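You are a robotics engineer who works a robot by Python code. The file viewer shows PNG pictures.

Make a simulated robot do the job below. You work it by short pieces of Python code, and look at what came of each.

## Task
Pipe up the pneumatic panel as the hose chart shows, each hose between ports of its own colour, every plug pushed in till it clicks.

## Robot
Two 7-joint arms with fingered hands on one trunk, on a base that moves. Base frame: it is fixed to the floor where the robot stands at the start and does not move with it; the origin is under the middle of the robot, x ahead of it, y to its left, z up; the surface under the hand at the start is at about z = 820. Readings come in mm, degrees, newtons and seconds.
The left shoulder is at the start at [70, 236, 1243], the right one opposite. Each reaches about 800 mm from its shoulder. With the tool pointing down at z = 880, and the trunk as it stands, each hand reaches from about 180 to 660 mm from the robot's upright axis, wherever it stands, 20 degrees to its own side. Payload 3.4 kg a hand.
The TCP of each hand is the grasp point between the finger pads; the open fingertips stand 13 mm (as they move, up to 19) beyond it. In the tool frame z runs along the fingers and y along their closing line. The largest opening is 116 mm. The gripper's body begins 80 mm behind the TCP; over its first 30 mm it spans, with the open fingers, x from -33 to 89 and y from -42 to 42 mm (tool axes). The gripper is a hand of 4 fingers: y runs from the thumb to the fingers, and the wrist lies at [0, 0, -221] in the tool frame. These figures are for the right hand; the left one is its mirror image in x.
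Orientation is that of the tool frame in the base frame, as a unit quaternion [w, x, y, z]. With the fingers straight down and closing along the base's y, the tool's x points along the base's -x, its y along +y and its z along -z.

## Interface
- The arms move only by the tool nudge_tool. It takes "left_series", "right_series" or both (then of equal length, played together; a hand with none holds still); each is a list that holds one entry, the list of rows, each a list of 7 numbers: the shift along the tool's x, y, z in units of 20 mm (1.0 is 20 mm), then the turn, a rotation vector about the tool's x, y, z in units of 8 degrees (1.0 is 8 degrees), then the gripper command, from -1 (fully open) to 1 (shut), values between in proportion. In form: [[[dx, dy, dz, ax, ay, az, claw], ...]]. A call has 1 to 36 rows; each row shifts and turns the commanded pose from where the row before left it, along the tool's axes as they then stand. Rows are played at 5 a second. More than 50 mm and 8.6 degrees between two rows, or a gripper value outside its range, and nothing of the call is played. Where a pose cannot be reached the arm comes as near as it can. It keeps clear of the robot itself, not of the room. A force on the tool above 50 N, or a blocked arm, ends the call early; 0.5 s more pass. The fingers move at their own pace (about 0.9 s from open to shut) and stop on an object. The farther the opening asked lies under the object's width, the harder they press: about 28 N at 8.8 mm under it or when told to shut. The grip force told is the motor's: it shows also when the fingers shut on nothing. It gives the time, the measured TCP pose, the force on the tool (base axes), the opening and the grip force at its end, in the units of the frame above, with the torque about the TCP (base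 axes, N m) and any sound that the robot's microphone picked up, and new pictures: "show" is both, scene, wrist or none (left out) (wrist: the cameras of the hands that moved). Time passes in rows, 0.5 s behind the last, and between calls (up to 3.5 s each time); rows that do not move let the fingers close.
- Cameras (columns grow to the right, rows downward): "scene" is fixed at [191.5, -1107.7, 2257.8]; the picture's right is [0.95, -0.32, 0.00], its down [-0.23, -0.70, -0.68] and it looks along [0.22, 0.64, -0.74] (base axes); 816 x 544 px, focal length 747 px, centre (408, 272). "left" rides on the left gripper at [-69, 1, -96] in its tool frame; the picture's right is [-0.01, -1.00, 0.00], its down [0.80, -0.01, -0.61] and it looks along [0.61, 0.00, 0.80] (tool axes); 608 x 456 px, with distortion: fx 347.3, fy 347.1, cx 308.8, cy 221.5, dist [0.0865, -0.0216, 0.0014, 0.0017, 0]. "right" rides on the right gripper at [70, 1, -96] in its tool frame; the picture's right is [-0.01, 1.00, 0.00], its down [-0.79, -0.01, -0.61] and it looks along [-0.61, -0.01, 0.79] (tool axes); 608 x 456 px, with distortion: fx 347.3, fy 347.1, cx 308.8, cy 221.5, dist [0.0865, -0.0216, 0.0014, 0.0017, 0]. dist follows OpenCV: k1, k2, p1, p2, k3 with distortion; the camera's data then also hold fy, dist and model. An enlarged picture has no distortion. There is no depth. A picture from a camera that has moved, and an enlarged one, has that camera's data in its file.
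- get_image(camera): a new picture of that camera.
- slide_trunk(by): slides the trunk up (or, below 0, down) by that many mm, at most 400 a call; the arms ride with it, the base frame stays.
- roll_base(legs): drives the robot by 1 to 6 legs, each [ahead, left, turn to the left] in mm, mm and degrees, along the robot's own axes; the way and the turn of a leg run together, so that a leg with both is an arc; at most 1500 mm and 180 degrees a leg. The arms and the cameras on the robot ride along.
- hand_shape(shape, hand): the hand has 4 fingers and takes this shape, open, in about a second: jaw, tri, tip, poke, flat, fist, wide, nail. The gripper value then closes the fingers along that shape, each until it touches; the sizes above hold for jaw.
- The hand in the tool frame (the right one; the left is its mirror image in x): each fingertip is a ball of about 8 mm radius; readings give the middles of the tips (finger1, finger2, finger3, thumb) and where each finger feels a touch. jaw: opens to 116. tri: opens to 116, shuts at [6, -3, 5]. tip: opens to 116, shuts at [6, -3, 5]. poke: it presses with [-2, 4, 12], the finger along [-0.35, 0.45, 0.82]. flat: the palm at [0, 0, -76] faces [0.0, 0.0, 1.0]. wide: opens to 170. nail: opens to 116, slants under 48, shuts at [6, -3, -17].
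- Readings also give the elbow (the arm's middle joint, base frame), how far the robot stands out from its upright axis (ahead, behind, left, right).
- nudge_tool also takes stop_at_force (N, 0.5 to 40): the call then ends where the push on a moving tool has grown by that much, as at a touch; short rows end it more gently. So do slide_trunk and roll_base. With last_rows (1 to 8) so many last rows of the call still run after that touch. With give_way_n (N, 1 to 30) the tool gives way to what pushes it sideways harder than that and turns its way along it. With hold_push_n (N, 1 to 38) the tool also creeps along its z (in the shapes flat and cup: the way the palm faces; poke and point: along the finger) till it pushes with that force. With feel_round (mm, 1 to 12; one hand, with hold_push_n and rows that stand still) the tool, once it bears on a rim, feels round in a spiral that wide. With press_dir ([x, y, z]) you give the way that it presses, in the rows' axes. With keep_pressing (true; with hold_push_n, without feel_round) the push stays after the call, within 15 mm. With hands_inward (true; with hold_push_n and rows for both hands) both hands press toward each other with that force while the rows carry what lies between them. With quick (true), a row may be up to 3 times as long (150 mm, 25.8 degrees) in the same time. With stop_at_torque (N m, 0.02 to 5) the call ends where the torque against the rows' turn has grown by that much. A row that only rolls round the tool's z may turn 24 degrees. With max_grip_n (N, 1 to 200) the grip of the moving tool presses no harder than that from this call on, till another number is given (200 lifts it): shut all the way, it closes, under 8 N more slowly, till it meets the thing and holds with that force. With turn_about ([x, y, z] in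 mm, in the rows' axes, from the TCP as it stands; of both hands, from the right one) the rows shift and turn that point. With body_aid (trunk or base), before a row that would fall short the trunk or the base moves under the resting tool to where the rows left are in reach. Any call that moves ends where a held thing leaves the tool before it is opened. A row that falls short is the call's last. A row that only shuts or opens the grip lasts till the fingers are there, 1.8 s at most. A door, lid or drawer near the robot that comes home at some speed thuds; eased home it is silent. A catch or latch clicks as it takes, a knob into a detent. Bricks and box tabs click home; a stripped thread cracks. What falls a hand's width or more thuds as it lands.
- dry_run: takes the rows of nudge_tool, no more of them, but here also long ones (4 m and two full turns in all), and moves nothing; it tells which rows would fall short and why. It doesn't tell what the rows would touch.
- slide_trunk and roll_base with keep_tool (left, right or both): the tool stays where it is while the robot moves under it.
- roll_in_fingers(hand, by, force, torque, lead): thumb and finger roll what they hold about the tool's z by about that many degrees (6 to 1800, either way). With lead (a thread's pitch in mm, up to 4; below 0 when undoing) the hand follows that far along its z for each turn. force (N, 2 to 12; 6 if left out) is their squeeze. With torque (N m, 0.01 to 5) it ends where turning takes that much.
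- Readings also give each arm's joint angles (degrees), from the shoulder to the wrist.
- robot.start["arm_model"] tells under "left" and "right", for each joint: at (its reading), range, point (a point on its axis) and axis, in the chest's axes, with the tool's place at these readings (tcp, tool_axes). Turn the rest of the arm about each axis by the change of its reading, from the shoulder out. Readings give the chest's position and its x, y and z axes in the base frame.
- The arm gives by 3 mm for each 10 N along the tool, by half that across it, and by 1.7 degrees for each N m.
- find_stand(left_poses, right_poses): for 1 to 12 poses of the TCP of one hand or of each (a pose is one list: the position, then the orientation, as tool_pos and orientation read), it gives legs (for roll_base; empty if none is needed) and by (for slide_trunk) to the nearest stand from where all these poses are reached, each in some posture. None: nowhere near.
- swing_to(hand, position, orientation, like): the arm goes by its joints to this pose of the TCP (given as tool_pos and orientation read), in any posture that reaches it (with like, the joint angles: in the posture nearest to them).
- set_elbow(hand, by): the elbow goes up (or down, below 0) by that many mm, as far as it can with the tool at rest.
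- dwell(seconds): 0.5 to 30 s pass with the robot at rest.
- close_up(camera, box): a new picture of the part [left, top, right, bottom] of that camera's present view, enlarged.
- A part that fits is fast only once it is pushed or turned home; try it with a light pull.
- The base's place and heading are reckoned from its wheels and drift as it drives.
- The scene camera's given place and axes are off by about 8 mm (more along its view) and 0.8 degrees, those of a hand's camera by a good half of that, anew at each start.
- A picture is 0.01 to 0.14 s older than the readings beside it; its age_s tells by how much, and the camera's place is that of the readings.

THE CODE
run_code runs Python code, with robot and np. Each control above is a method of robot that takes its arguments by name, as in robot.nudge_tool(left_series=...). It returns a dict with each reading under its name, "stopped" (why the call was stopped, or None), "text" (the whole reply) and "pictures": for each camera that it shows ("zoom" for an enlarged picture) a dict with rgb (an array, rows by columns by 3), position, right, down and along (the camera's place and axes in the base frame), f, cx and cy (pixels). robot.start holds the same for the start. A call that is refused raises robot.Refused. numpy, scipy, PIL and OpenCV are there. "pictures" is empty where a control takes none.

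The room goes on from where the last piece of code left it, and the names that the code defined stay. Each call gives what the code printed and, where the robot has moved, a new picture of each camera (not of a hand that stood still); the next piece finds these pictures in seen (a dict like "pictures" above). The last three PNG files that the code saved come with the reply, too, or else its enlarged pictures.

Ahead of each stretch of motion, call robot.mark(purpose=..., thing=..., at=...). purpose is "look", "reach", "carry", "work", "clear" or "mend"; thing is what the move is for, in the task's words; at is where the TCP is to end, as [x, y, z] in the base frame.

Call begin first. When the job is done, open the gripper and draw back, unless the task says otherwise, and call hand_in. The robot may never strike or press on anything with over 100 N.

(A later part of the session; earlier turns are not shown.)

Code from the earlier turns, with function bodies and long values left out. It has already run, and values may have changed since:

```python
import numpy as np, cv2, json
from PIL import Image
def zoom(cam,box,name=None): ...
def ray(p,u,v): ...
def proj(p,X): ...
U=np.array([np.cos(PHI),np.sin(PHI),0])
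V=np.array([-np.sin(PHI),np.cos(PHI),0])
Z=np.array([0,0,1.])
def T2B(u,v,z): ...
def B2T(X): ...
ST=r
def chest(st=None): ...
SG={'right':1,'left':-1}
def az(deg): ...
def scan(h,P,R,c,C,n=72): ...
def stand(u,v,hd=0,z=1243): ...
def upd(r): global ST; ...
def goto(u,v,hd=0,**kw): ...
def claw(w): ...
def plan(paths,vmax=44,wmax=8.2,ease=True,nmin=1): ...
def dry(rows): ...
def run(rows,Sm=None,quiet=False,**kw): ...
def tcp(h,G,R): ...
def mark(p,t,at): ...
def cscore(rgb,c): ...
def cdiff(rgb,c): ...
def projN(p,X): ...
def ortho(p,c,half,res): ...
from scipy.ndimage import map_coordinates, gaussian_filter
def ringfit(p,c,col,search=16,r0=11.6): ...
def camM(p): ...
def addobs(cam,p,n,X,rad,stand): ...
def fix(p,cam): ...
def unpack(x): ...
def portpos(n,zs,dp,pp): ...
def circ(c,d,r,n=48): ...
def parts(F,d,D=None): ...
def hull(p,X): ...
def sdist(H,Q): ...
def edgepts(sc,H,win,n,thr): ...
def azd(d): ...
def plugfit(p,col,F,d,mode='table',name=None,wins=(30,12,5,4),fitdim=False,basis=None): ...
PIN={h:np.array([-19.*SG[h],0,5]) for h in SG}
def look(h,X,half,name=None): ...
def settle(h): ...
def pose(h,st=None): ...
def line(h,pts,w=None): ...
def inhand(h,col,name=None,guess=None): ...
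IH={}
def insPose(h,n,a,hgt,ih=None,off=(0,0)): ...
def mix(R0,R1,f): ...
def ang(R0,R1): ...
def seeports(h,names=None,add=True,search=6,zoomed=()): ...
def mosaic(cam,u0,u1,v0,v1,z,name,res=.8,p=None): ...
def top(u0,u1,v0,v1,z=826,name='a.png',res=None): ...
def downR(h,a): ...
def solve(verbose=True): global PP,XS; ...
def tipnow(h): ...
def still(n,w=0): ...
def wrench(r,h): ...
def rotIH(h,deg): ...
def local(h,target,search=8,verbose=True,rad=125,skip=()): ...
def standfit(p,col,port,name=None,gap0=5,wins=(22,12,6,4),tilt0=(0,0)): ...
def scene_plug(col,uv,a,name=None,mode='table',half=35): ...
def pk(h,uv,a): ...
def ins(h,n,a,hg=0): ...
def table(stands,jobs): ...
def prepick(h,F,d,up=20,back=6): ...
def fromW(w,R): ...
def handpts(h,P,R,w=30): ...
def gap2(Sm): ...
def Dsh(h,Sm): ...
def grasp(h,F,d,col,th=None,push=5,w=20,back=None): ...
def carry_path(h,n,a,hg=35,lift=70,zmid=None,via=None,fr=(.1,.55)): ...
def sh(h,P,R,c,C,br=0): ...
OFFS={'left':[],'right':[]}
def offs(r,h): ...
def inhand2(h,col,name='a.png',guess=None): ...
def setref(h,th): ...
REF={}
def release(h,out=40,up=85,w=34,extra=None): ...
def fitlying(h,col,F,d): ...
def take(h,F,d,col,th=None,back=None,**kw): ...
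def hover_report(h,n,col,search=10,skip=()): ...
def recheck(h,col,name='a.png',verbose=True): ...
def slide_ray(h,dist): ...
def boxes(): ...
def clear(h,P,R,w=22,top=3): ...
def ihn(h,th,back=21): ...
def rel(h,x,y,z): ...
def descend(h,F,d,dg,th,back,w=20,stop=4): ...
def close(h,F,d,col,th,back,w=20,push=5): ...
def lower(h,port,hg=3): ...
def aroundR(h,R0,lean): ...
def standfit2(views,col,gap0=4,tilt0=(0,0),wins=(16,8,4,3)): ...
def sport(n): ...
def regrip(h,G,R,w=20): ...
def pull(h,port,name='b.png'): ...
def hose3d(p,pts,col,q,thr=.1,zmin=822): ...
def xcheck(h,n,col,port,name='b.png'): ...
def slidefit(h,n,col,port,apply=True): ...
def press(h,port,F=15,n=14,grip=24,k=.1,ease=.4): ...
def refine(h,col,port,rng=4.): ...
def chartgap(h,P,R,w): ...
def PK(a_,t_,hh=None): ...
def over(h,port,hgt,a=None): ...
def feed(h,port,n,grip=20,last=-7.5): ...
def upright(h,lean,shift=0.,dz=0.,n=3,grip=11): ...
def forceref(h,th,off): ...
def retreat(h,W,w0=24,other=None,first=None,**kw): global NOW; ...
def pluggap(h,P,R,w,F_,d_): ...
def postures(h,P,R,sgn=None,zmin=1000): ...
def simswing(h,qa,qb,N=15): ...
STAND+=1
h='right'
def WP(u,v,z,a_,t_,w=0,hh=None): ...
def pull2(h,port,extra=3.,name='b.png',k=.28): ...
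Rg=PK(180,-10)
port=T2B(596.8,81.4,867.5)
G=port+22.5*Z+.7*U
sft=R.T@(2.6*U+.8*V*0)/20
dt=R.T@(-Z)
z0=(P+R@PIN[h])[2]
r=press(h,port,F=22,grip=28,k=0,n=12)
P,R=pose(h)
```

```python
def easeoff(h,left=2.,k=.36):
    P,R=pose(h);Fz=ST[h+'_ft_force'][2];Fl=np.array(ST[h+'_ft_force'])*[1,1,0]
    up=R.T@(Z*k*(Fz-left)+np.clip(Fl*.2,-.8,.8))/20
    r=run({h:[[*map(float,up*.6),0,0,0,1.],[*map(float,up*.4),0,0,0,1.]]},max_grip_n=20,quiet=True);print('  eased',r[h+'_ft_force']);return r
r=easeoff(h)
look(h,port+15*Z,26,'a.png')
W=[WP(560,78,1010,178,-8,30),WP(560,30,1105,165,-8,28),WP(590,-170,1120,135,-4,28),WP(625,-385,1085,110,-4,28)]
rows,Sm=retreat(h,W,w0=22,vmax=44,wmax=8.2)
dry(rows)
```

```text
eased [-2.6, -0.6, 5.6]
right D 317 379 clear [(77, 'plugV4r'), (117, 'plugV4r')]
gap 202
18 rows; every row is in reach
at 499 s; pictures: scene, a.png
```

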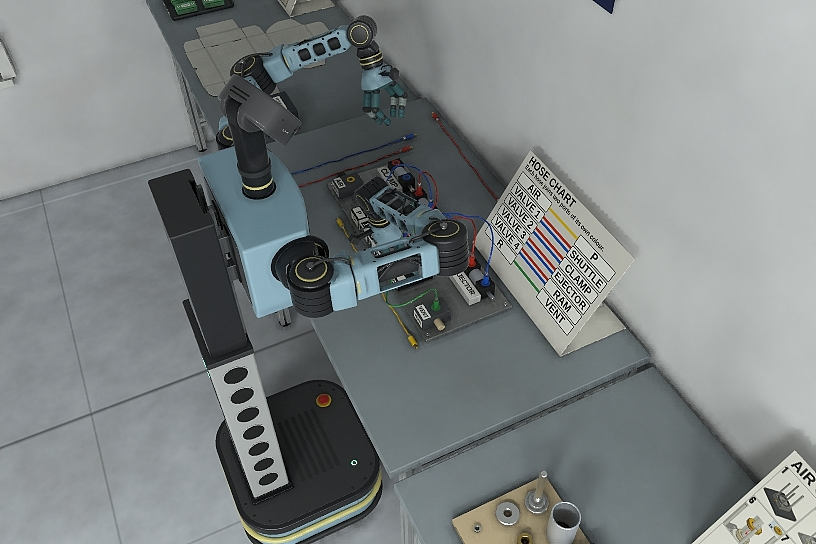

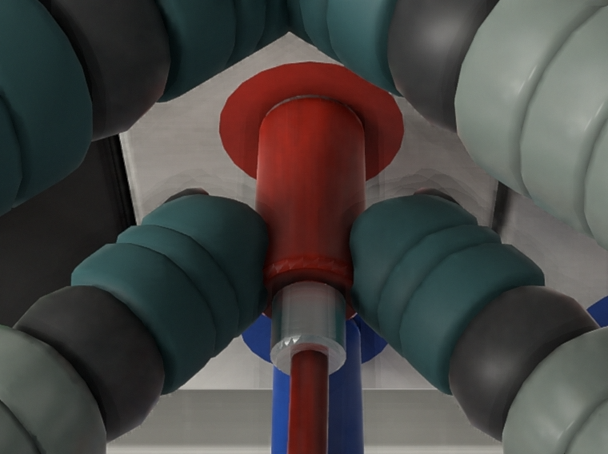

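```python
W=[WP(562,78,1010,178,-8,30),WP(575,50,1120,165,-14,28)]
rows,Sm=retreat(h,W,w0=22,vmax=44,wmax=8.2)
mark('clear','red plug in valve 4',Sm[h][0][-1])
r=run(rows,Sm)
pR=fix(robot.get_image(camera='right')['pictures']['right'],'right')
pL=fix(robot.get_image(camera='left')['pictures']['left'],'left')
Image.fromarray(pL['rgb']).save('a.png')
qR=fix(zoom('right',[0,0,608,456],'b.png'),'right')
```

```text
right D 352 379 clear [(79, 'plugV4r'), (120, 'plugV4r')]
gap 197
t 503.1 stopped: None
  right T [ 557.2   54.3 1118.4] F [0.6, 0.2, 0.1] M [0.01, 0.03, -0.01] w 29.2 g 0.0 q [112.3, 14.4, -79.6, 113.3, 103.8, -101.3, 24.9]
  * right joints allow a turn about the tool's z of : [180.0, -200.0]
  err right [ 0.7 -2.  -1.7] 0.7
at 503 s; pictures: scene, right, a.png, b.png
```

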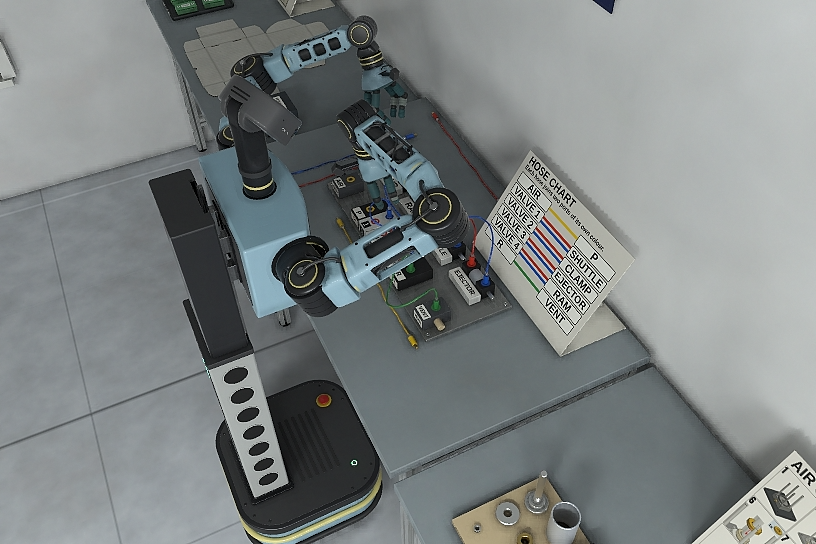

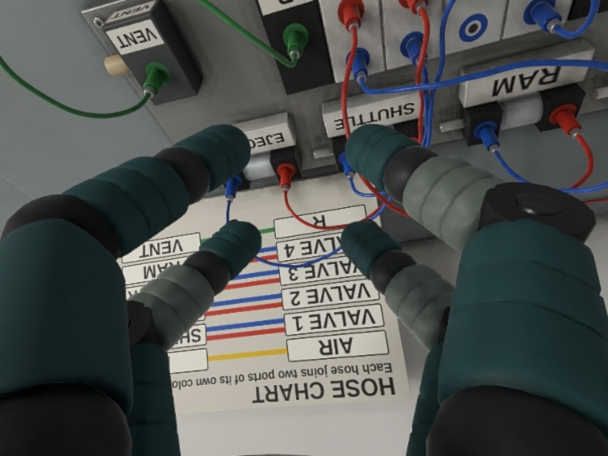

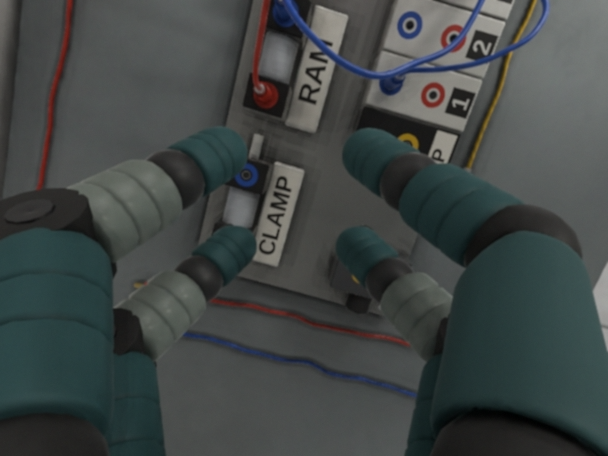

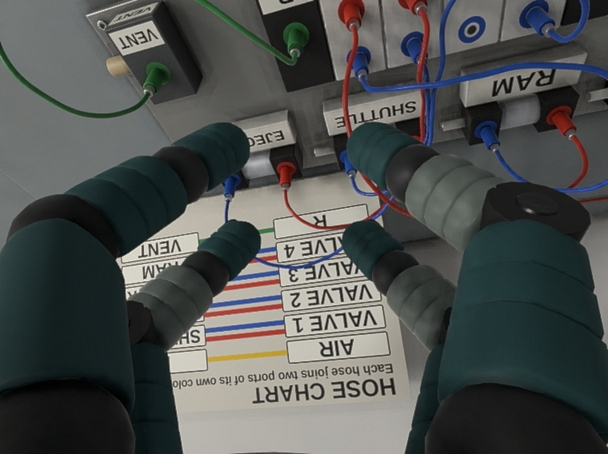

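```python
W=[WP(595,-170,1125,138,-6,28),WP(625,-385,1085,110,-4,28)]
rows,Sm=plan({h:W},vmax=46)
if dry(rows):
    mark('clear','right hand clear of the panel',Sm[h][0][-1]);r=run(rows,Sm)
qS=look('scene',T2B(690,170,920),170,'a.png')
qS2=look('scene',T2B(640,190,900),75,'b.png')
```

```text
11 rows; every row is in reach
t 506.7 stopped: None
  right T [ 617.6 -363.1 1088.2] F [0.0, -0.2, 0.2] M [0.03, 0.0, -0.01] w 29.2 g 0.0 q [104.7, 83.8, -82.9, 111.1, 95.3, -109.9, 7.6]
  * right joints allow a turn about the tool's z of : [160.0, -180.0]
  err right [ 0.3  2.4 -0.6] 0.3
at 507 s; pictures: scene, right, a.png, b.png
```

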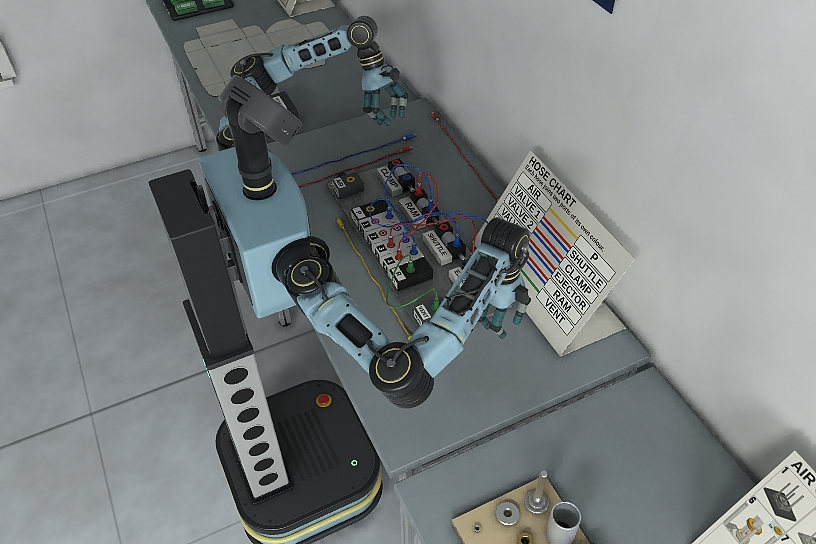

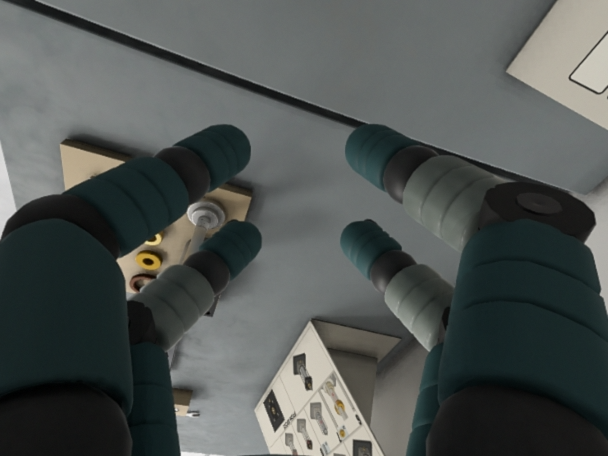

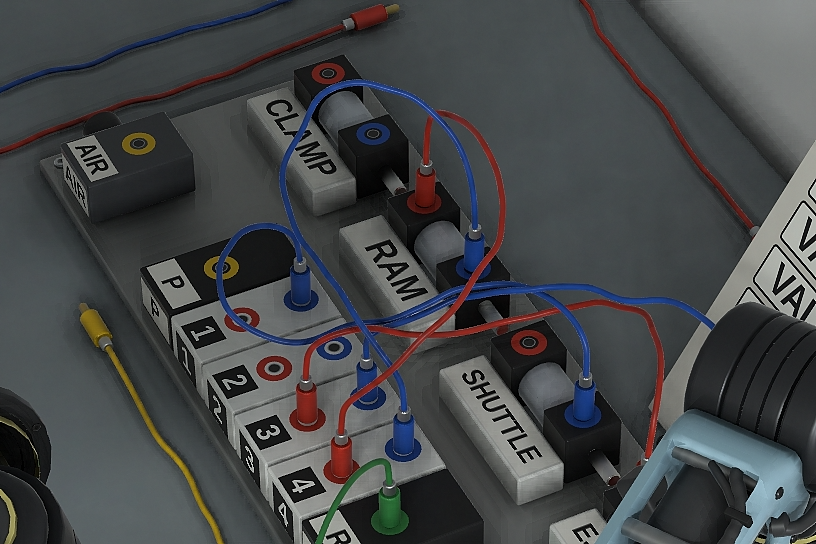

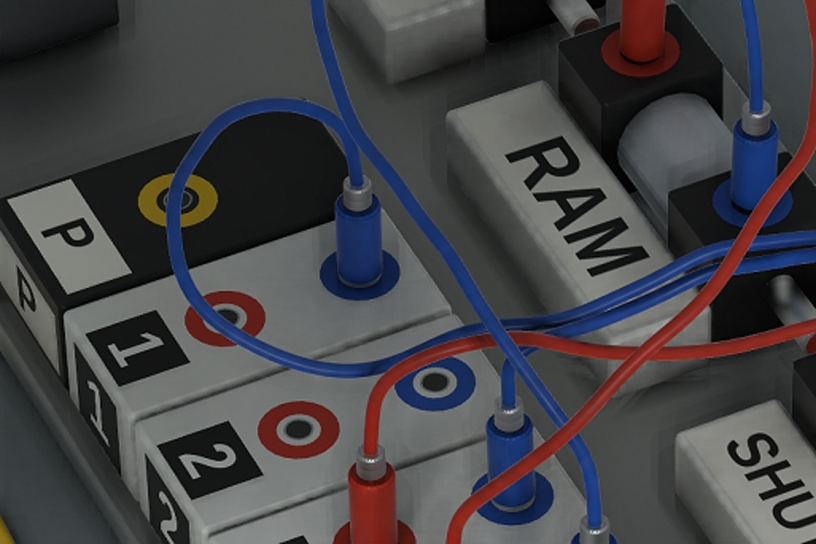

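```python
TR={'V1b':('b',[(298,250),(283,232),(255,227),(230,240),(220,275),(228,310),(255,335),(290,342),(340,330),(400,318),(440,298),(490,283),(540,288),(575,320),(587,360)]),
'V4b':('b',[(405,400),(398,378),(370,345),(335,290),(300,240),(285,190),(290,140),(320,100),(365,83),(420,100),(460,145),(475,200)]),
'V4r':('r',[(343,425),(355,395),(400,360),(450,310),(490,260),(502,200),(490,150),(460,118),(435,113)]),
'V3r':('r',[(307,370),(320,340),(360,327),(420,335),(480,330),(540,316),(600,303),(645,315),(660,370)]),
'V3b':('b',[(367,345),(385,330),(440,312),(490,292),(550,287),(620,295),(690,308)])}
def tri(p,pts,col,qs,thr=.09):
    SC=[gaussian_filter(np.clip(cscore(q['rgb'],col),0,.3),1.) for q in qs]
    for uv in pts:
        o,d=ray(p,*uv);zs=np.arange(900,1090,1.);X=o+((zs-o[2])/d[2])[:,None]*d;out=[]
        for q,sc in zip(qs,SC):
            H,W=sc.shape;I=np.array([proj(q,x) for x in X]);ok=(I[:,0]>0)&(I[:,0]<W-1)&(I[:,1]>0)&(I[:,1]<H-1);s_=np.where(ok,map_coordinates(sc,[I[:,1],I[:,0]],order=1),0)
            out.append([B2T(X[i]).round(0).astype(int).tolist() for i in range(1,len(s_)-1) if s_[i]>thr and s_[i]>=s_[max(0,i-6):i+7].max() and s_[i]>s_[i-1]])
        print(' ',uv,*out)
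for k,(col,pts) in TR.items():
    print(k);tri(qS,pts,col,[pR,pL])
```

```text
V1b
  (298, 250) [[645, 239, 903], [603, 148, 994], [587, 113, 1029]] [[645, 239, 903], [640, 230, 912]]
  (283, 232) [[636, 242, 920], [629, 226, 935], [599, 160, 1000], [577, 109, 1050]] [[631, 232, 930], [627, 222, 939], [619, 204, 957]]
  (255, 227) [[612, 231, 942], [595, 192, 980], [560, 110, 1060]] [[610, 227, 946], [550, 86, 1083]]
  (230, 240) [[568, 168, 1000], [554, 135, 1032], [549, 123, 1044], [545, 113, 1054], [539, 97, 1069], [531, 80, 1086]] [[587, 212, 957], [581, 198, 971], [534, 86, 1080]]
  (220, 275) [] [[574, 201, 942]]
  (228, 310) [] [[580, 206, 906], [566, 173, 939], [517, 53, 1061]]
  (255, 335) [] []
  (290, 342) [[596, 147, 922]] []
  (340, 330) [[630, 147, 917], [600, 84, 984]] [[570, 21, 1050]]
  (400, 318) [[666, 135, 922]] []
  (440, 298) [[692, 134, 929]] []
  (490, 283) [[695, 75, 989], [653, -1, 1070], [646, -13, 1083]] []
  (540, 288) [[685, -1, 1053], [680, -10, 1062]] []
  (575, 320) [[755, 75, 933], [698, -20, 1038], [688, -36, 1056]] []
  (587, 360) [[755, 57, 915]] []
V4b
  (405, 400) [[643, 84, 906]] [[588, -24, 1027]]
  (398, 378) [[642, 91, 920]] [[590, -12, 1033]]
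  (370, 345) [[645, 136, 907], [626, 98, 948]] [[583, 9, 1044]]
  (335, 290) [[620, 133, 967], [567, 19, 1084]] [[647, 190, 908], [577, 41, 1061]]
  (300, 240) [[651, 249, 901], [620, 181, 969], [589, 112, 1037], [568, 67, 1081]] [[650, 247, 903], [647, 240, 910], [643, 233, 917]]
  (285, 190) [[630, 223, 972], [588, 130, 1061]] [[637, 239, 957], [633, 230, 966], [627, 216, 979]]
  (290, 140) [] [[645, 248, 988], [642, 240, 995], [636, 226, 1008]]
  (320, 100) [[640, 191, 1064]] [[673, 261, 1000], [663, 240, 1019]]
  (365, 83) [] [[750, 355, 917], [742, 339, 931], [703, 258, 1005]]
  (420, 100) [[735, 245, 989]] [[734, 244, 990]]
  (460, 145) [] []
  (475, 200) [[756, 209, 925]] [[675, 59, 1075]]
V4r
  (343, 425) [[600, 83, 905]] []
  (355, 395) [[605, 76, 935]] []
  (400, 360) [[631, 66, 961]] []
  (450, 310) [[697, 129, 921], [639, 20, 1037]] []
  (490, 260) [[701, 87, 995], [696, 78, 1005], [653, 0, 1086]] []
  (502, 200) [] [[688, 52, 1075]]
  (490, 150) [] []
  (460, 118) [[790, 295, 916]] []
  (435, 113) [[756, 265, 955]] [[751, 256, 964]]
V3r
  (307, 370) [[602, 137, 904], [577, 82, 963]] [[544, 8, 1042]]
  (320, 340) [[609, 131, 931], [582, 74, 992]] []
  (360, 327) [[633, 125, 937], [606, 68, 997]] [[582, 19, 1049]]
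  (420, 335) [[679, 134, 903], [622, 24, 1022]] []
  (480, 330) [[655, 14, 1020]] []
  (540, 316) [[731, 76, 946], [698, 19, 1008]] []
  (600, 303) [[781, 90, 924], [776, 81, 934], [710, -25, 1050], [693, -53, 1081]] []
  (645, 315) [[804, 72, 919], [800, 66, 926], [738, -29, 1033], [718, -61, 1068]] []
  (660, 370) [[773, 3, 946], [739, -49, 1006]] [[736, -53, 1011]]
V3b
  (367, 345) [[642, 135, 909], [622, 92, 955]] []
  (385, 330) [[662, 149, 902], [590, 4, 1056]] [[594, 13, 1047]]
  (440, 312) [[695, 137, 913], [655, 62, 994]] [[628, 11, 1048]]
  (490, 292) [[691, 67, 990], [654, 2, 1060]] []
  (550, 287) [[747, 92, 950], [688, -6, 1056], [672, -34, 1086]] []
  (620, 295) [[742, 5, 1018], [717, -34, 1061]] [[732, -11, 1036]]
  (690, 308) [[803, 23, 967], [762, -39, 1036], [741, -70, 1071]] [[773, -22, 1017]]
at 507 s; pictures: none, as the robot has not moved
```

```python
jobs={'L B1far':pk('left',(868,572),0),'L near180':pk('left',(424,571),180),'L near165':pk('left',(424,571),165),'L near195':pk('left',(424,571),195),'R near180':pk('right',(424,571),180),'R near165':pk('right',(424,571),165),'R 470 118':pk('right',(467,508),112),'L V2b0':ins('left','V2b',0),'R V2b0':ins('right','V2b',0),'L CLb10':ins('left','CLb',10),'R CLb10':ins('right','CLb',10)}
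table([(224,44,0),(224,200,0),(224,300,0),(300,300,0),(224,400,0),(330,400,0),(224,480,0),(330,480,0),(260,400,-20),(260,400,20),(300,480,-25),(300,300,30)],jobs)
```

```text
                         L B1far L near180 L near165 L near195 R near180 R near165 R 470 118    L V2b0    R V2b0   L CLb10   R CLb10
(224, 44, 0)               29/29     17/15     22/20    x(585)    x(899)    x(850)    x(653)     36/29    x(580)     28/28    x(791)
(224, 200, 0)              57/49     10/10       9/9     15/15    x(771)    x(725)     10/11     28/23     33/25     30/30    x(688)
(224, 300, 0)              36/34     16/16     13/13     17/17    x(695)    x(653)     27/33    x(569)     33/28     15/15    x(634)
(300, 300, 0)              38/34     21/21     18/18     24/24    x(662)    x(618)     26/37     14/11     35/16     35/24    x(571)
(224, 400, 0)              37/30     17/17     15/15     25/25    x(626)    x(588)     31/50    x(636)     32/32    x(615)    x(592)
(330, 400, 0)              42/27     28/28     21/21     30/30    x(576)     10/11     26/37    x(571)     25/24     25/18     34/34
(224, 480, 0)              36/28     20/20     14/14     27/26    x(578)     19/20     33/46    x(696)     30/30    x(653)     25/25
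(330, 480, 0)              41/24     24/29     22/22     25/37     15/17     21/29     29/31    x(636)     26/26    x(569)     32/32
(260, 400, -20)            41/34     32/32     26/26     37/36    x(661)    x(623)     25/34     20/12     34/34     38/18    x(641)
(260, 400, 20)             29/27     13/13       8/8     17/17     19/20     24/33     33/33    x(677)     24/24    x(663)     33/33
(300, 480, -25)            38/28     27/36     27/33     30/33    x(601)    x(567)     21/46    x(561)     33/33     39/10    x(600)
(300, 300, 30)             34/31       7/7       6/6     11/11    x(573)     21/24     35/35    x(612)       9/9    x(629)     36/19
at 507 s; pictures: none, as the robot has not moved
```

```python
h='left';c,C=chest()
FB,dB=scene_plug('b',(875,572),0,'a.png')
FR,dR=scene_plug('r',(835,522),0,'b.png',half=28)
for a_ in(-5,-10,-14,-18):
    for t_ in(75,72,69):
        Rp=PK(a_,t_);G=FB-20*dB;G[2]=828.5;print(a_,t_,pluggap(h,tcp(h,G,Rp),Rp,20,FR,dR),clear(h,tcp(h,G,Rp),Rp,20,2))
for nm,j in {'far':pk('left',(868,572),-14),'near180':pk('left',(424,571),180),'near165':pk('left',(424,571),165),'near150':pk('left',(430,560),150),'V2b':ins('left','V2b',-10),'CLb':ins('left','CLb',-10)}.items():
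    o,D=scan(*j,c,C,72);o=[x for x in o if x[1][5]<0 and x[1][4]>0 and x[2][2]>930];print(nm,round(D))
    for x in o[::max(1,len(o)//5)]:print('   ',round(x[0]),np.round(x[1]),B2T(x[2]).round())
print(ST['left_joint angles'])
```

```text
scene plug [886.1 571.6 826.5] az 0.1 dz 0.00 (93, 38)
  scene plug [847.  521.2 826.5] az 2.0 dz 0.00 (99, 38)
-5 75 [-4.5, -1.4, 7.5] [(46, 'plate', 16), (82, 'CL', 15)]
-5 72 [-2.9, 0.3, 9.2] [(47, 'plate', 16), (82, 'CL', 15)]
-5 69 [-1.3, 2.0, 11.0] [(48, 'plate', 16), (83, 'CL', 16)]
-10 75 [-2.0, 0.4, 7.6] [(48, 'plate', 15), (84, 'CL', 15)]
-10 72 [-0.7, 1.7, 9.2] [(49, 'plate', 15), (84, 'CL', 15)]
-10 69 [0.7, 3.2, 10.8] [(49, 'plate', 15), (84, 'CL', 15)]
-14 75 [0.5, 2.8, 8.7] [(49, 'plate', 15), (85, 'CL', 15)]
-14 72 [1.6, 3.9, 10.1] [(50, 'plate', 15), (85, 'CL', 15)]
-14 69 [2.8, 5.1, 11.6] [(50, 'plate', 15), (86, 'CL', 15)]
-18 75 [3.6, 5.6, 10.6] [(51, 'plate', 15), (87, 'CL', 15)]
-18 72 [4.4, 6.5, 11.8] [(52, 'plate', 15), (88, 'CL', 15)]
-18 69 [5.3, 7.5, 13.1] [(52, 'plate', 15), (88, 'CL', 15)]
far 578
    17 [ 41.  41. -24.  19. 142. -46. -17.] [ 452.  450. 1044.]
    17 [ 56.  27. 102.  19.  11. -63. -22.] [ 479.  426. 1051.]
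    17 [ 50.  27.  75.  19.  38. -61. -17.] [ 472.  426. 1043.]
    17 [ 45.  29.  48.  19.  66. -57. -14.] [ 465.  431. 1038.]
    17 [ 41.  34.  20.  19.  95. -52. -13.] [ 457.  438. 1037.]
    17 [ 40.  39.  -9.  19. 126. -48. -15.] [ 452.  446. 1041.]
near180 532
    0 [  74.   60. -130.   58.  105. -115.  -98.] [ 435.  504. 1127.]
    3 [  78.   58. -137.   58.  109. -112.  -99.] [ 443.  501. 1132.]
    3 [  81.   56. -144.   58.  114. -110. -100.] [ 450.  496. 1137.]
near165 499
    3 [  79.   62. -133.   73.   95. -112.  -96.] [ 432.  509. 1140.]
    5 [  84.   60. -141.   73.   99. -110.  -96.] [ 441.  505. 1148.]
near150 461
    3 [  82.   62. -134.   86.   85. -112.  -93.] [ 433.  510. 1146.]
    5 [  87.   59. -142.   86.   89. -109.  -93.] [ 444.  504. 1155.]
V2b 450
    6 [  64.   31.  -68.   90.   79. -109.  136.] [ 519.  394. 1087.]
    16 [ 77.  33. -85.  90.  90. -99. 137.] [ 529.  404. 1132.]
    26 [  90.   33. -102.   90.  102.  -89.  136.] [ 537.  401. 1179.]
    28 [ 102.   29. -119.   90.  113.  -79.  133.] [ 541.  387. 1224.]
    14 [ 112.   22. -133.   90.  126.  -70.  128.] [ 541.  361. 1265.]
    2 [ 119.   14. -145.   90.  140.  -63.  120.] [ 538.  327. 1298.]
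CLb 554
    6 [  69.   27.  -56.   45.   61. -109.   92.] [ 534.  382. 1112.]
    13 [  78.   30.  -79.   45.   80. -102.   94.] [ 537.  392. 1140.]
    20 [  87.   30. -102.   45.   99.  -95.   95.] [ 541.  392. 1169.]
    23 [  96.   27. -124.   45.  118.  -88.   92.] [ 545.  382. 1196.]
    2 [ 102.   22. -145.   45.  137.  -82.   88.] [ 551.  363. 1218.]
    4 [  68.   26.  -51.   45.   56. -111.   91.] [ 534.  378. 1106.]
[89.6, 70.4, -67.5, 97.5, 111.0, -93.8, 46.8]
at 507 s; pictures: a.png, b.png
```

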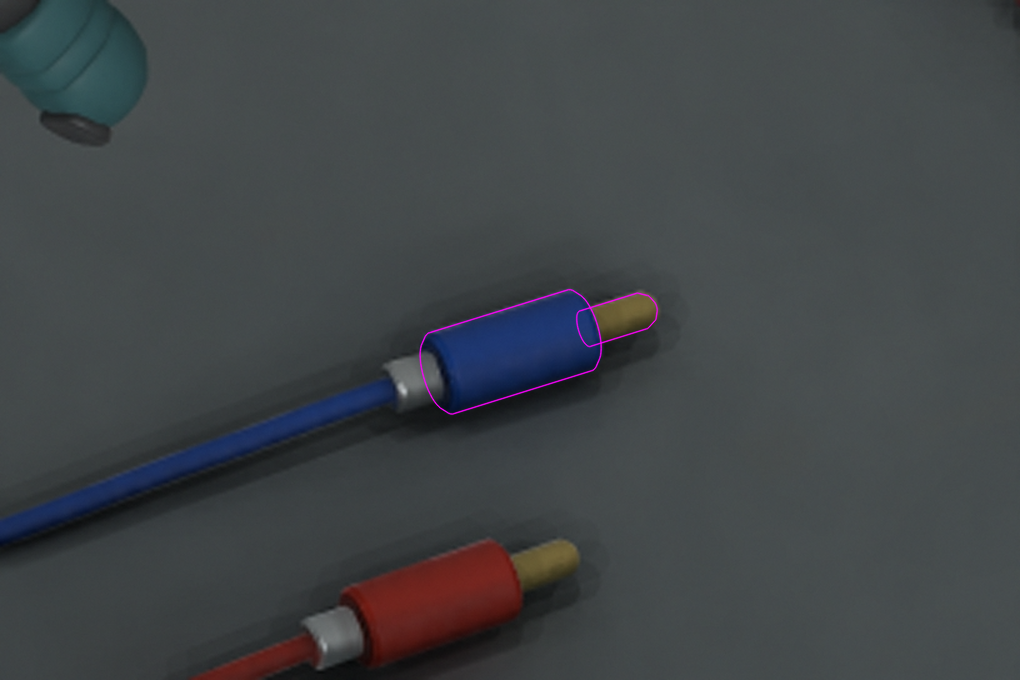

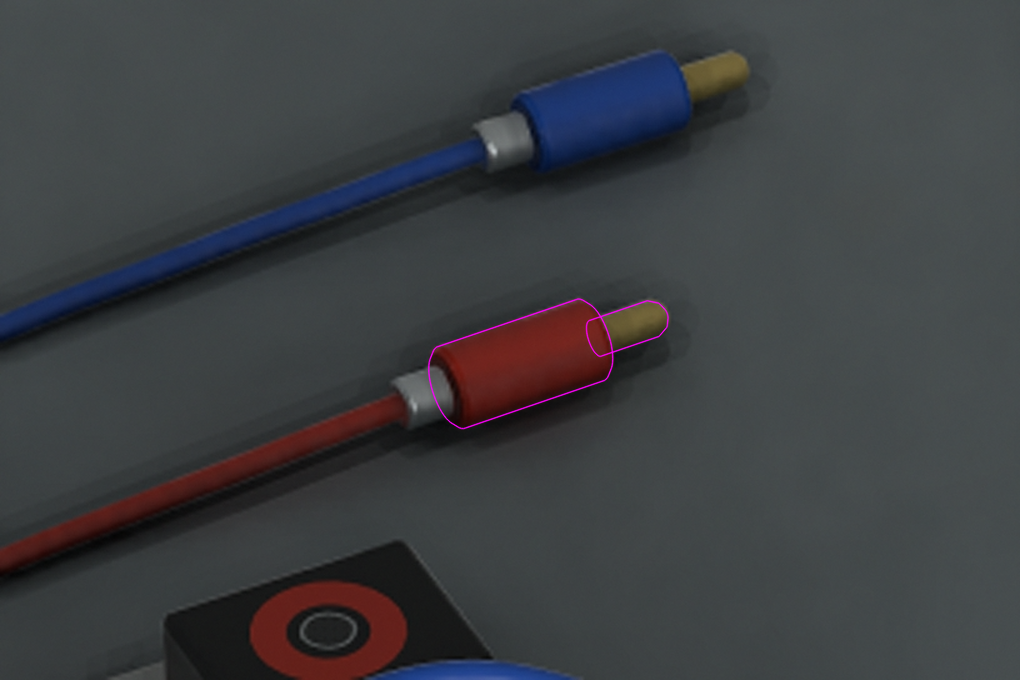

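```python
def mg(j,c_,C_,zmin=985,n=24):
    o,D=scan(*j,c_,C_,n);o=[x for x in o if x[1][5]*(-1 if j[0]=='left' else 0)>=0 and (j[0]!='left' or x[1][4]>0) and x[2][2]>zmin and (C_.T@(x[2]-c_))[1]*-SG[j[0]]>150]
    return int(max([x[0] for x in o] or [-1])) if D<570 else -2
J={'Bfar':pk('left',(866,572),-15),'CLb':ins('left','CLb',-10),'Bnear':pk('left',(424,571),172),'V2b':ins('left','V2b',-10),'Rfar':pk('left',(827,521),-4),'V1r':ins('left','V1r',180),'Rnear':pk('left',(390,500),165),'SHr':ins('left','SHr',10),'CLr':ins('left','CLr',0),'V2r':ins('left','V2r',180)}
res=[]
for z_ in(1185,1245):
  for hd in(0,-12,-25):
    for u_ in(260,310,350):
      for v_ in(100,170,240,310):
        c_,C_=stand(u_,v_,hd,z_);m=[mg(j,c_,C_) for j in J.values()];res.append((min(m),(u_,v_,hd,z_),m))
res.sort(key=lambda x:-x[0]);print(list(J))
for x in res[:14]:print(x)
print(ST['stands out'])
```

```text
['Bfar', 'CLb', 'Bnear', 'V2b', 'Rfar', 'V1r', 'Rnear', 'SHr', 'CLr', 'V2r']
(12, (260, 310, -25, 1245), [36, 30, 25, 12, 16, 16, 30, 15, 29, 27])
(11, (350, 240, 0, 1245), [43, 30, 18, 12, 31, 13, 18, 11, 31, 20])
(9, (310, 240, -12, 1245), [42, 30, 24, 11, 29, 9, 22, 13, 31, 18])
(8, (350, 310, -12, 1245), [32, 23, 25, 11, 18, 20, 29, 8, 21, 16])
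(6, (350, 240, -12, 1245), [34, 27, 23, 8, 27, 6, 27, 11, 28, 16])
(6, (310, 310, -25, 1245), [27, 23, 27, 6, 14, 13, 29, 10, 22, 24])
(5, (310, 170, 0, 1245), [46, 32, 11, 19, 43, 5, 17, 18, 31, 13])
(5, (350, 310, -25, 1245), [22, 16, 29, 6, 12, 13, 26, 5, 17, 22])
(4, (260, 240, -12, 1245), [45, 33, 18, 20, 4, 13, 17, 19, 31, 22])
(3, (350, 310, -25, 1185), [14, 15, 16, 7, 3, 8, 13, 7, 20, 19])
(3, (260, 100, 0, 1245), [44, 30, 10, 28, 45, 3, 9, 26, 29, 9])
(3, (260, 240, -25, 1245), [38, 30, 24, 11, 26, 3, 24, 13, 30, 12])
(2, (260, 170, -12, 1245), [48, 31, 12, 17, 42, 2, 21, 22, 31, 10])
(1, (260, 240, -12, 1185), [30, 29, 8, 18, 1, 8, 19, 20, 24, 18])
[537.0, 263.0, 551.0, 567.0]
at 507 s; pictures: none, as the robot has not moved
```

```python
J={'Bfar':pk('left',(866,572),-15),'CLb':ins('left','CLb',-10),'Bnear':pk('left',(424,571),175),'V2b':ins('left','V2b',-15),'Rfar':pk('left',(827,521),-6),'V1r':ins('left','V1r',185),'Rnear':pk('left',(390,500),170),'SHr':ins('left','SHr',-10)}
res=[]
for z_ in(1245,1290,1330):
  for hd in(0,-10,-20):
    for u_ in(240,290,340):
      for v_ in(150,200,250,300):
        c_,C_=stand(u_,v_,hd,z_);m=[mg(j,c_,C_,975,36) for j in J.values()];res.append((min(m),(u_,v_,hd,z_),m))
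res.sort(key=lambda x:-x[0]);print(list(J))
for x in res[:14]:print(x)
```

```text
['Bfar', 'CLb', 'Bnear', 'V2b', 'Rfar', 'V1r', 'Rnear', 'SHr']
(17, (290, 250, -20, 1330), [33, 36, 29, 17, 20, 19, 31, 26])
(16, (240, 200, -20, 1330), [43, 38, 25, 24, 31, 16, 28, 28])
(14, (290, 300, -20, 1245), [36, 29, 25, 14, 24, 17, 29, 19])
(14, (340, 250, -10, 1290), [38, 30, 25, 14, 27, 17, 27, 17])
(14, (340, 200, -10, 1330), [39, 36, 26, 16, 27, 14, 30, 27])
(13, (290, 250, -20, 1290), [39, 35, 31, 13, 25, 13, 33, 29])
(12, (290, 200, -10, 1290), [43, 36, 22, 19, 31, 12, 24, 22])
(12, (340, 150, 0, 1330), [42, 38, 22, 21, 35, 12, 23, 19])
(12, (340, 250, -10, 1330), [36, 32, 29, 16, 20, 22, 30, 12])
(12, (290, 200, -20, 1330), [37, 41, 31, 18, 27, 12, 34, 31])
(12, (340, 250, -20, 1330), [30, 29, 35, 12, 16, 17, 37, 23])
(12, (340, 300, -20, 1330), [27, 25, 36, 13, 12, 26, 38, 19])
(11, (340, 250, -10, 1245), [38, 29, 22, 13, 29, 11, 28, 20])
(11, (340, 300, -20, 1245), [29, 21, 31, 11, 14, 15, 28, 22])
at 507 s; pictures: none, as the robot has not moved
```

```python
J2=dict(J);J2.update({'R2':pk('left',(955,174),-68),'CLr':ins('left','CLr',0),'R2tr':pk('left',(900,610),10),'V2r':ins('left','V2r',182),'Ya':pk('right',(490,300),90)})
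print(list(J2))
for s_ in[(275,230,-20,1325),(265,225,-20,1330),(280,225,-16,1320),(300,220,-14,1320),(290,240,-18,1320),(300,240,-16,1330),(260,240,-22,1320),(290,150,-20,1245),(330,200,-20,1245),(300,230,-20,1200)]:
    c_,C_=stand(*s_);print(s_,[mg(j,c_,C_,975,48) for j in J2.values()])
print('cam',B2T(qS['position']))
```

```text
['Bfar', 'CLb', 'Bnear', 'V2b', 'Rfar', 'V1r', 'Rnear', 'SHr', 'R2', 'CLr', 'R2tr', 'V2r', 'Ya']
(275, 230, -20, 1325) [37, 39, 29, 19, 25, 16, 33, 30, -2, 40, 29, 24, 42]
(265, 225, -20, 1330) [38, 39, 28, 20, 26, 17, 31, 28, -2, 41, 30, 24, 39]
(280, 225, -16, 1320) [38, 37, 27, 19, 26, 17, 32, 23, -2, 39, 28, 25, 45]
(300, 220, -14, 1320) [39, 38, 28, 18, 27, 16, 31, 24, -2, 39, 27, 24, 46]
(290, 240, -18, 1320) [36, 37, 31, 17, 24, 17, 31, 26, -2, 38, 26, 25, 46]
(300, 240, -16, 1330) [35, 37, 30, 18, 23, 19, 33, 21, -2, 37, 26, 28, 46]
(260, 240, -22, 1320) [37, 38, 29, 18, 25, 17, 34, 29, -2, 39, 29, 24, 40]
(290, 150, -20, 1245) [43, 33, 26, 13, 31, -1, 27, 26, 45, 34, 44, -1, 38]
(330, 200, -20, 1245) [33, 32, 31, 7, 24, -1, 30, 20, 48, 33, 34, 5, 40]
(300, 230, -20, 1200) [29, 29, 9, 12, 24, -1, 21, 25, 49, 29, 15, 8, 31]
cam [   30.5 -1120.8  2257. ]
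at 507 s; pictures: none, as the robot has not moved
```

```python
h='left'
Rp=PK(-15,74);Pp=tcp(h,FB-20*dB-8*az(-15)+34*Z,Rp)
mark('reach','far plug of the second blue hose',Pp)
c,C=chest();print(c)
r=upd(robot.slide_trunk(by=140));print(r['stopped'],chest()[0])
r=goto(285,232,-18);STAND+=1
c,C=chest();print(B2T(c))
for k in SG:print(k,B2T(pose(k)[0]),ST[k+'_joint angles'])
```

```text
[ 216.7   71.2 1185.9]
None [ 218.4   72.9 1324.6]
base at [279.2 229.4  -0. ] -18.200000000000003 None
[ 286.1  228.2 1325. ]
right [ 532.5 -280.4 1228.2] [110.5, 83.8, -88.9, 111.1, 95.8, -109.4, 7.6]
left [ 827.5  354.1 1248.9] [90.0, 70.5, -68.0, 97.5, 111.2, -93.7, 46.8]
at 512 s; pictures: scene, right, left
```

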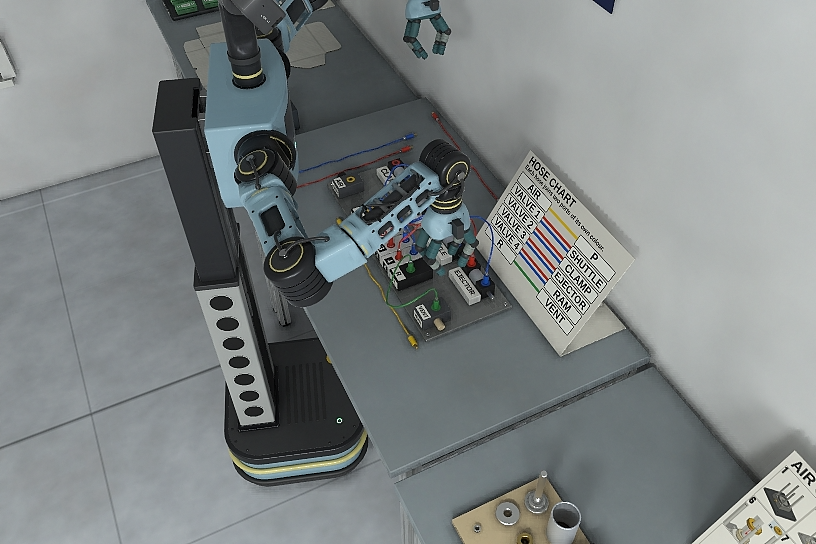

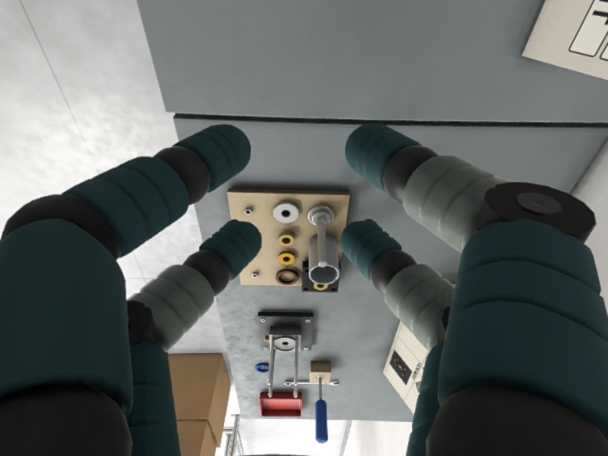

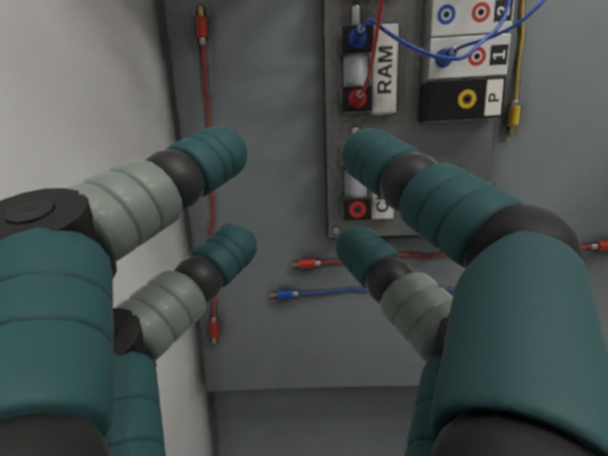

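```python
NOW={k:pose(k) for k in SG}
WL=[WP(838,490,1090,-55,48,26),WP(850,565,935,-22,70,24),(Pp,Rp,23)]
WR=[WP(440,-410,1150,75,-2,28,'right'),WP(320,-440,1060,60,5,28,'right')]
rows,Sm=plan({'left':WL,'right':WR},vmax=44)
print(Dsh('left',Sm),Dsh('right',Sm));print([clear(h,p,r,24,1)[0][:2] for p,r in zip(*Sm[h][:2])])
if dry(rows):
    r=run(rows,Sm);print(B2T(np.array(ST['left_elbow'])),B2T(np.array(ST['right_elbow'])))
    F,d=fitlying(h,'b',FB,dB)
```

```text
[427, 418, 404, 393, 386, 382, 381, 380, 383, 392, 406, 425, 453, 476, 490] [376, 379, 385, 391, 396, 401, 405, 407, 409, 413, 416, 420, 423, 425, 426]
[(132, 'wall'), (133, 'wall'), (131, 'wall'), (130, 'wall'), (130, 'wall'), (131, 'wall'), (133, 'wall'), (138, 'wall'), (143, 'wall'), (144, 'wall'), (139, 'CL'), (115, 'CL'), (93, 'CL'), (70, 'plate'), (60, 'plate')]
14 rows; left hand would fall short: row 11, 12, 13, 14 (row 11: joint 2, 3 at its end (1 is at the shoulder); short by 24.0 mm and 5.0 degrees; another posture of the arm reaches the last pose; with body_aid the robot looks for a place from which the rows are in reach)
at 512 s; pictures: scene
```

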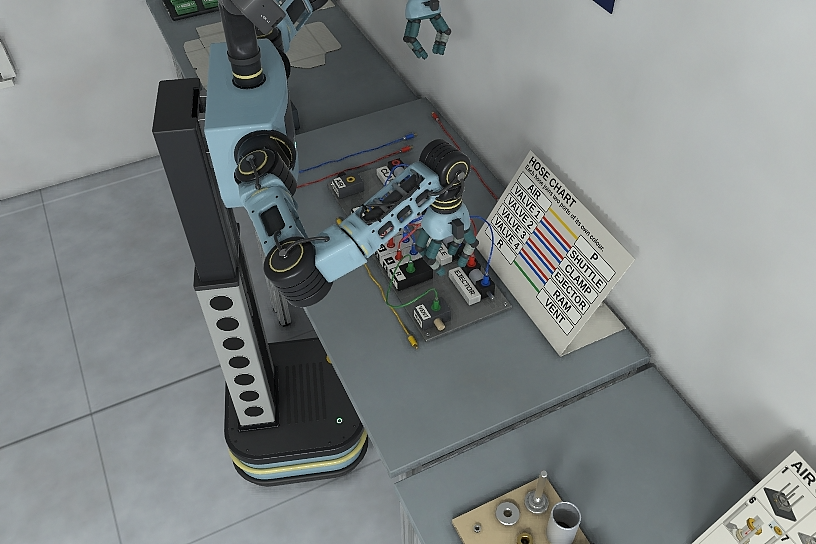

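```python
for i in(0,5,9,14):
    o,D=scan(h,Sm[h][0][i],Sm[h][1][i],c,C,36);o=[x for x in o if x[1][4]>0];print(i,round(D))
    for x in o:print('   ',round(x[0]),np.round(x[1]),B2T(x[2]).round())
print(B2T(np.array(ST['left_elbow'])))
```

```text
0 428
    18 [ 79.  68. -55.  96. 107. -97.  47.] [ 619.  623. 1319.]
    24 [100.  71. -80.  96. 114. -91.  45.] [ 609.  631. 1351.]
    30 [ 124.   70. -109.   96.  121.  -85.   42.] [ 599.  633. 1383.]
    10 [-56. 110.  71.  96. 121. -85.  42.] [ 599.  633. 1383.]
    15 [ 142.   66. -132.   96.  129.  -79.   37.] [ 589.  630. 1416.]
    28 [-38. 114.  48.  96. 129. -79.  37.] [ 589.  630. 1416.]
    27 [-27. 120.  32.  96. 137. -74.  32.] [ 580.  620. 1447.]
    18 [-21. 127.  20.  96. 146. -69.  27.] [ 572.  605. 1477.]
    8 [-18. 134.  11.  96. 156. -66.  20.] [ 565.  585. 1503.]
    6 [148. -13. 141.  96.  54.  81. 145.] [ 564.  337. 1543.]
    4 [142. -19. 133.  96.  61.  87. 141.] [ 571.  309. 1524.]
    4 [  58.   56.  -24.   96.   94. -111.   50.] [ 638.  590. 1263.]
    11 [  66.   62.  -37.   96.  100. -104.   49.] [ 629.  609. 1290.]
5 382
    35 [-25.  66.  37. 109.  99. -71.  48.] [ 485.  681. 1230.]
    4 [ 155.  114. -143.  109.   99.  -71.   48.] [ 485.  681. 1230.]
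    25 [-41.  73.  46. 109. 106. -63.  46.] [ 482.  692. 1266.]
    13 [ 139.  107. -134.  109.  106.  -63.   46.] [ 482.  692. 1266.]
    35 [ 111.  103. -112.  109.  114.  -56.   43.] [ 482.  698. 1304.]
    35 [ 71. 102. -78. 109. 124. -49.  38.] [ 485.  698. 1342.]
    29 [ 38. 106. -52. 109. 135. -43.  32.] [ 490.  691. 1378.]
    16 [ 19. 112. -39. 109. 148. -38.  22.] [ 498.  680. 1413.]
    0 [  7. 119. -34. 109. 164. -35.  11.] [ 509.  662. 1446.]
    8 [ -8. 133. -31. 109.  18.  36. 164.] [ 536.  614. 1497.]
    7 [-14. 140. -32. 109.  34.  39. 152.] [ 551.  584. 1514.]
    1 [160.  33. 146. 109.  47.  44. 143.] [ 567.  552. 1526.]
    4 [154.  26. 143. 109.  58.  50. 137.] [ 583.  518. 1531.]
    7 [149.  19. 140. 109.  67.  57. 132.] [ 599.  483. 1530.]
    11 [143.  13. 136. 109.  74.  64. 129.] [ 615.  450. 1522.]
    15 [136.   7. 132. 109.  81.  72. 127.] [ 629.  418. 1508.]
    20 [130.   1. 127. 109.  88.  80. 127.] [ 641.  388. 1487.]
    19 [123.  -4. 122. 109.  94.  87. 127.] [ 652.  362. 1462.]
    15 [115.  -8. 116. 109. 101.  95. 128.] [ 660.  340. 1432.]
    12 [107. -11. 109. 109. 107. 103. 130.] [ 666.  323. 1399.]
    5 [ 99. -13. 102. 109. 114. 110. 133.] [ 668.  312. 1363.]
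    6 [  11.   30.   35.  109.   67. -109.   43.] [ 536.  554. 1107.]
    13 [   6.   37.   33.  109.   74. -102.   46.] [ 521.  586. 1122.]
    21 [ -0.  45.  32. 109.  80. -94.  48.] [ 509.  616. 1142.]
    29 [ -7.  52.  31. 109.  87. -86.  49.] [ 498.  642. 1167.]
    35 [-15.  59.  33. 109.  93. -79.  49.] [ 490.  664. 1197.]
9 392
    22 [-44.  47.  37. 106. 102. -36.  35.] [ 391.  665. 1186.]
    4 [ 136.  133. -143.  106.  102.  -36.   35.] [ 391.  665. 1186.]
    14 [-52.  54.  37. 106. 112. -29.  31.] [ 399.  682. 1218.]
    4 [ 128.  126. -143.  106.  112.  -29.   31.] [ 399.  682. 1218.]
    4 [-62.  61.  40. 106. 126. -22.  22.] [ 412.  695. 1251.]
    7 [ 118.  119. -140.  106.  126.  -22.   22.] [ 412.  695. 1251.]
    13 [ 105.  113. -134.  106.  148.  -17.    5.] [ 428.  702. 1283.]
    14 [  86.  108. -122.  106.    1.   15.  158.] [ 448.  704. 1315.]
    38 [  59.  105. -101.  106.   34.   17.  131.] [ 471.  700. 1344.]
    38 [ 26. 105. -75. 106.  55.  22. 115.] [ 496.  692. 1370.]
    38 [  0. 109. -55. 106.  69.  29. 107.] [ 522.  678. 1392.]
    7 [163.  66. 136. 106.  79.  37. 103.] [ 549.  660. 1410.]
    33 [-17. 114. -44. 106.  79.  37. 103.] [ 549.  660. 1410.]
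    6 [151.  59. 141. 106.  87.  44. 102.] [ 576.  637. 1423.]
    26 [-29. 121. -39. 106.  87.  44. 102.] [ 576.  637. 1423.]
    4 [141.  53. 143. 106.  93.  52. 102.] [ 602.  611. 1430.]
    20 [-39. 127. -37. 106.  93.  52. 102.] [ 602.  611. 1430.]
    4 [134.  46. 143. 106.  99.  59. 102.] [ 626.  583. 1431.]
    13 [-46. 134. -37. 106.  99.  59. 102.] [ 626.  583. 1431.]
    4 [127.  39. 143. 106. 105.  67. 104.] [ 647.  553. 1427.]
    6 [-53. 141. -37. 106. 105.  67. 104.] [ 647.  553. 1427.]
    6 [120.  33. 141. 106. 110.  74. 107.] [ 665.  522. 1418.]
    9 [114.  26. 138. 106. 116.  81. 110.] [ 680.  492. 1403.]
    12 [108.  20. 135. 106. 122.  88. 113.] [ 690.  462. 1383.]
    15 [102.  15. 132. 106. 129.  94. 118.] [ 696.  434. 1359.]
    15 [ 95.   9. 128. 106. 136. 100. 123.] [ 697.  409. 1331.]
    11 [ 88.   4. 123. 106. 144. 104. 129.] [ 694.  388. 1301.]
    6 [ 81.   0. 118. 106. 152. 109. 136.] [ 686.  371. 1269.]
    3 [ 73.  -3. 112. 106. 161. 112. 143.] [ 673.  359. 1236.]
    1 [  57.   -8.   99.  106.    0. -114.  -21.] [ 637.  349. 1173.]
    2 [  49.   -9.   93.  106.   10. -113.  -12.] [ 614.  353. 1143.]
    4 [  40.   -9.   86.  106.   20. -111.   -4.] [ 589.  362. 1117.]
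    7 [  32.   -8.   79.  106.   29. -108.    3.] [ 563.  375. 1095.]
    11 [  24.   -6.   73.  106.   37. -104.   10.] [ 536.  394. 1077.]
    16 [ 16.  -3.  67. 106.  45. -99.  16.] [ 509.  416. 1065.]
    22 [  8.   1.  61. 106.  52. -93.  21.] [ 483.  442. 1058.]
    28 [  1.   5.  56. 106.  58. -87.  25.] [ 459.  470. 1056.]
    33 [ -6.  10.  51. 106.  64. -80.  29.] [ 438.  500. 1060.]
    38 [-12.  16.  47. 106.  70. -73.  32.] [ 420.  531. 1070.]
    38 [-18.  22.  44. 106.  76. -66.  34.] [ 405.  562. 1085.]
    38 [-25.  28.  41. 106.  81. -59.  36.] [ 395.  591. 1105.]
    35 [-31.  34.  39. 106.  87. -51.  37.] [ 389.  619. 1129.]
    1 [ 149.  146. -141.  106.   87.  -51.   37.] [ 389.  619. 1129.]
    29 [-37.  41.  37. 106.  94. -43.  37.] [ 388.  644. 1156.]
    4 [ 143.  139. -143.  106.   94.  -43.   37.] [ 388.  644. 1156.]
14 490
    38 [-28.  42.   2.  76.  22.  22. 112.] [ 417.  627. 1134.]
    39 [-27.  49.  -6.  76.  42.  25. 100.] [ 432.  642. 1151.]
    41 [-25.  55. -15.  76.  58.  29.  92.] [ 450.  653. 1167.]
    45 [-21.  61. -26.  76.  70.  35.  87.] [ 471.  661. 1183.]
    53 [-13.  67. -41.  76.  80.  40.  84.] [ 493.  664. 1198.]
    3 [167. 113. 139.  76.  80.  40.  84.] [ 493.  664. 1198.]
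    67 [  1.  71. -62.  76.  89.  46.  83.] [ 516.  662. 1212.]
    59 [ 21.  72. -88.  76.  97.  52.  84.] [ 540.  657. 1223.]
    32 [  41.   71. -115.   76.  104.   58.   85.] [ 564.  647. 1232.]
    10 [  56.   67. -137.   76.  111.   63.   87.] [ 586.  634. 1239.]
    9 [ 57.   8. 138.  76.   8. -92. -46.] [ 643.  417. 1160.]
    16 [ 52.   3. 131.  76.  16. -91. -41.] [ 628.  402. 1144.]
    22 [ 47.  -1. 123.  76.  24. -89. -35.] [ 609.  391. 1127.]
    19 [ 41.  -4. 116.  76.  32. -86. -30.] [ 589.  384. 1111.]
    17 [ 35.  -6. 107.  76.  40. -83. -25.] [ 567.  381. 1096.]
    15 [ 29.  -8.  99.  76.  47. -78. -21.] [ 543.  382. 1083.]
    15 [ 22.  -8.  90.  76.  55. -74. -17.] [ 519.  388. 1071.]
    15 [ 16.  -8.  82.  76.  62. -69. -14.] [ 496.  397. 1062.]
    17 [ 10.  -6.  74.  76.  69. -64. -11.] [ 473.  411. 1056.]
    19 [  3.  -4.  65.  76.  76. -58.  -9.] [ 453.  427. 1052.]
    22 [ -2.  -1.  57.  76.  83. -52.  -8.] [ 434.  447. 1051.]
    26 [ -7.   3.  50.  76.  91. -46.  -7.] [ 419.  469. 1053.]
    30 [-12.   7.  43.  76. 100. -41.  -8.] [ 406.  493. 1058.]
    35 [-16.  12.  36.  76. 110. -35. -11.] [ 398.  517. 1066.]
    41 [-20.  18.  29.  76. 122. -30. -15.] [ 394.  542. 1076.]
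    27 [-23.  24.  22.  76. 137. -25. -23.] [ 393.  566. 1088.]
    7 [-25.  30.  16.  76. 157. -22. -36.] [ 397.  589. 1102.]
[ 608.4  632.  1336.1]
at 512 s; pictures: none, as the robot has not moved
```

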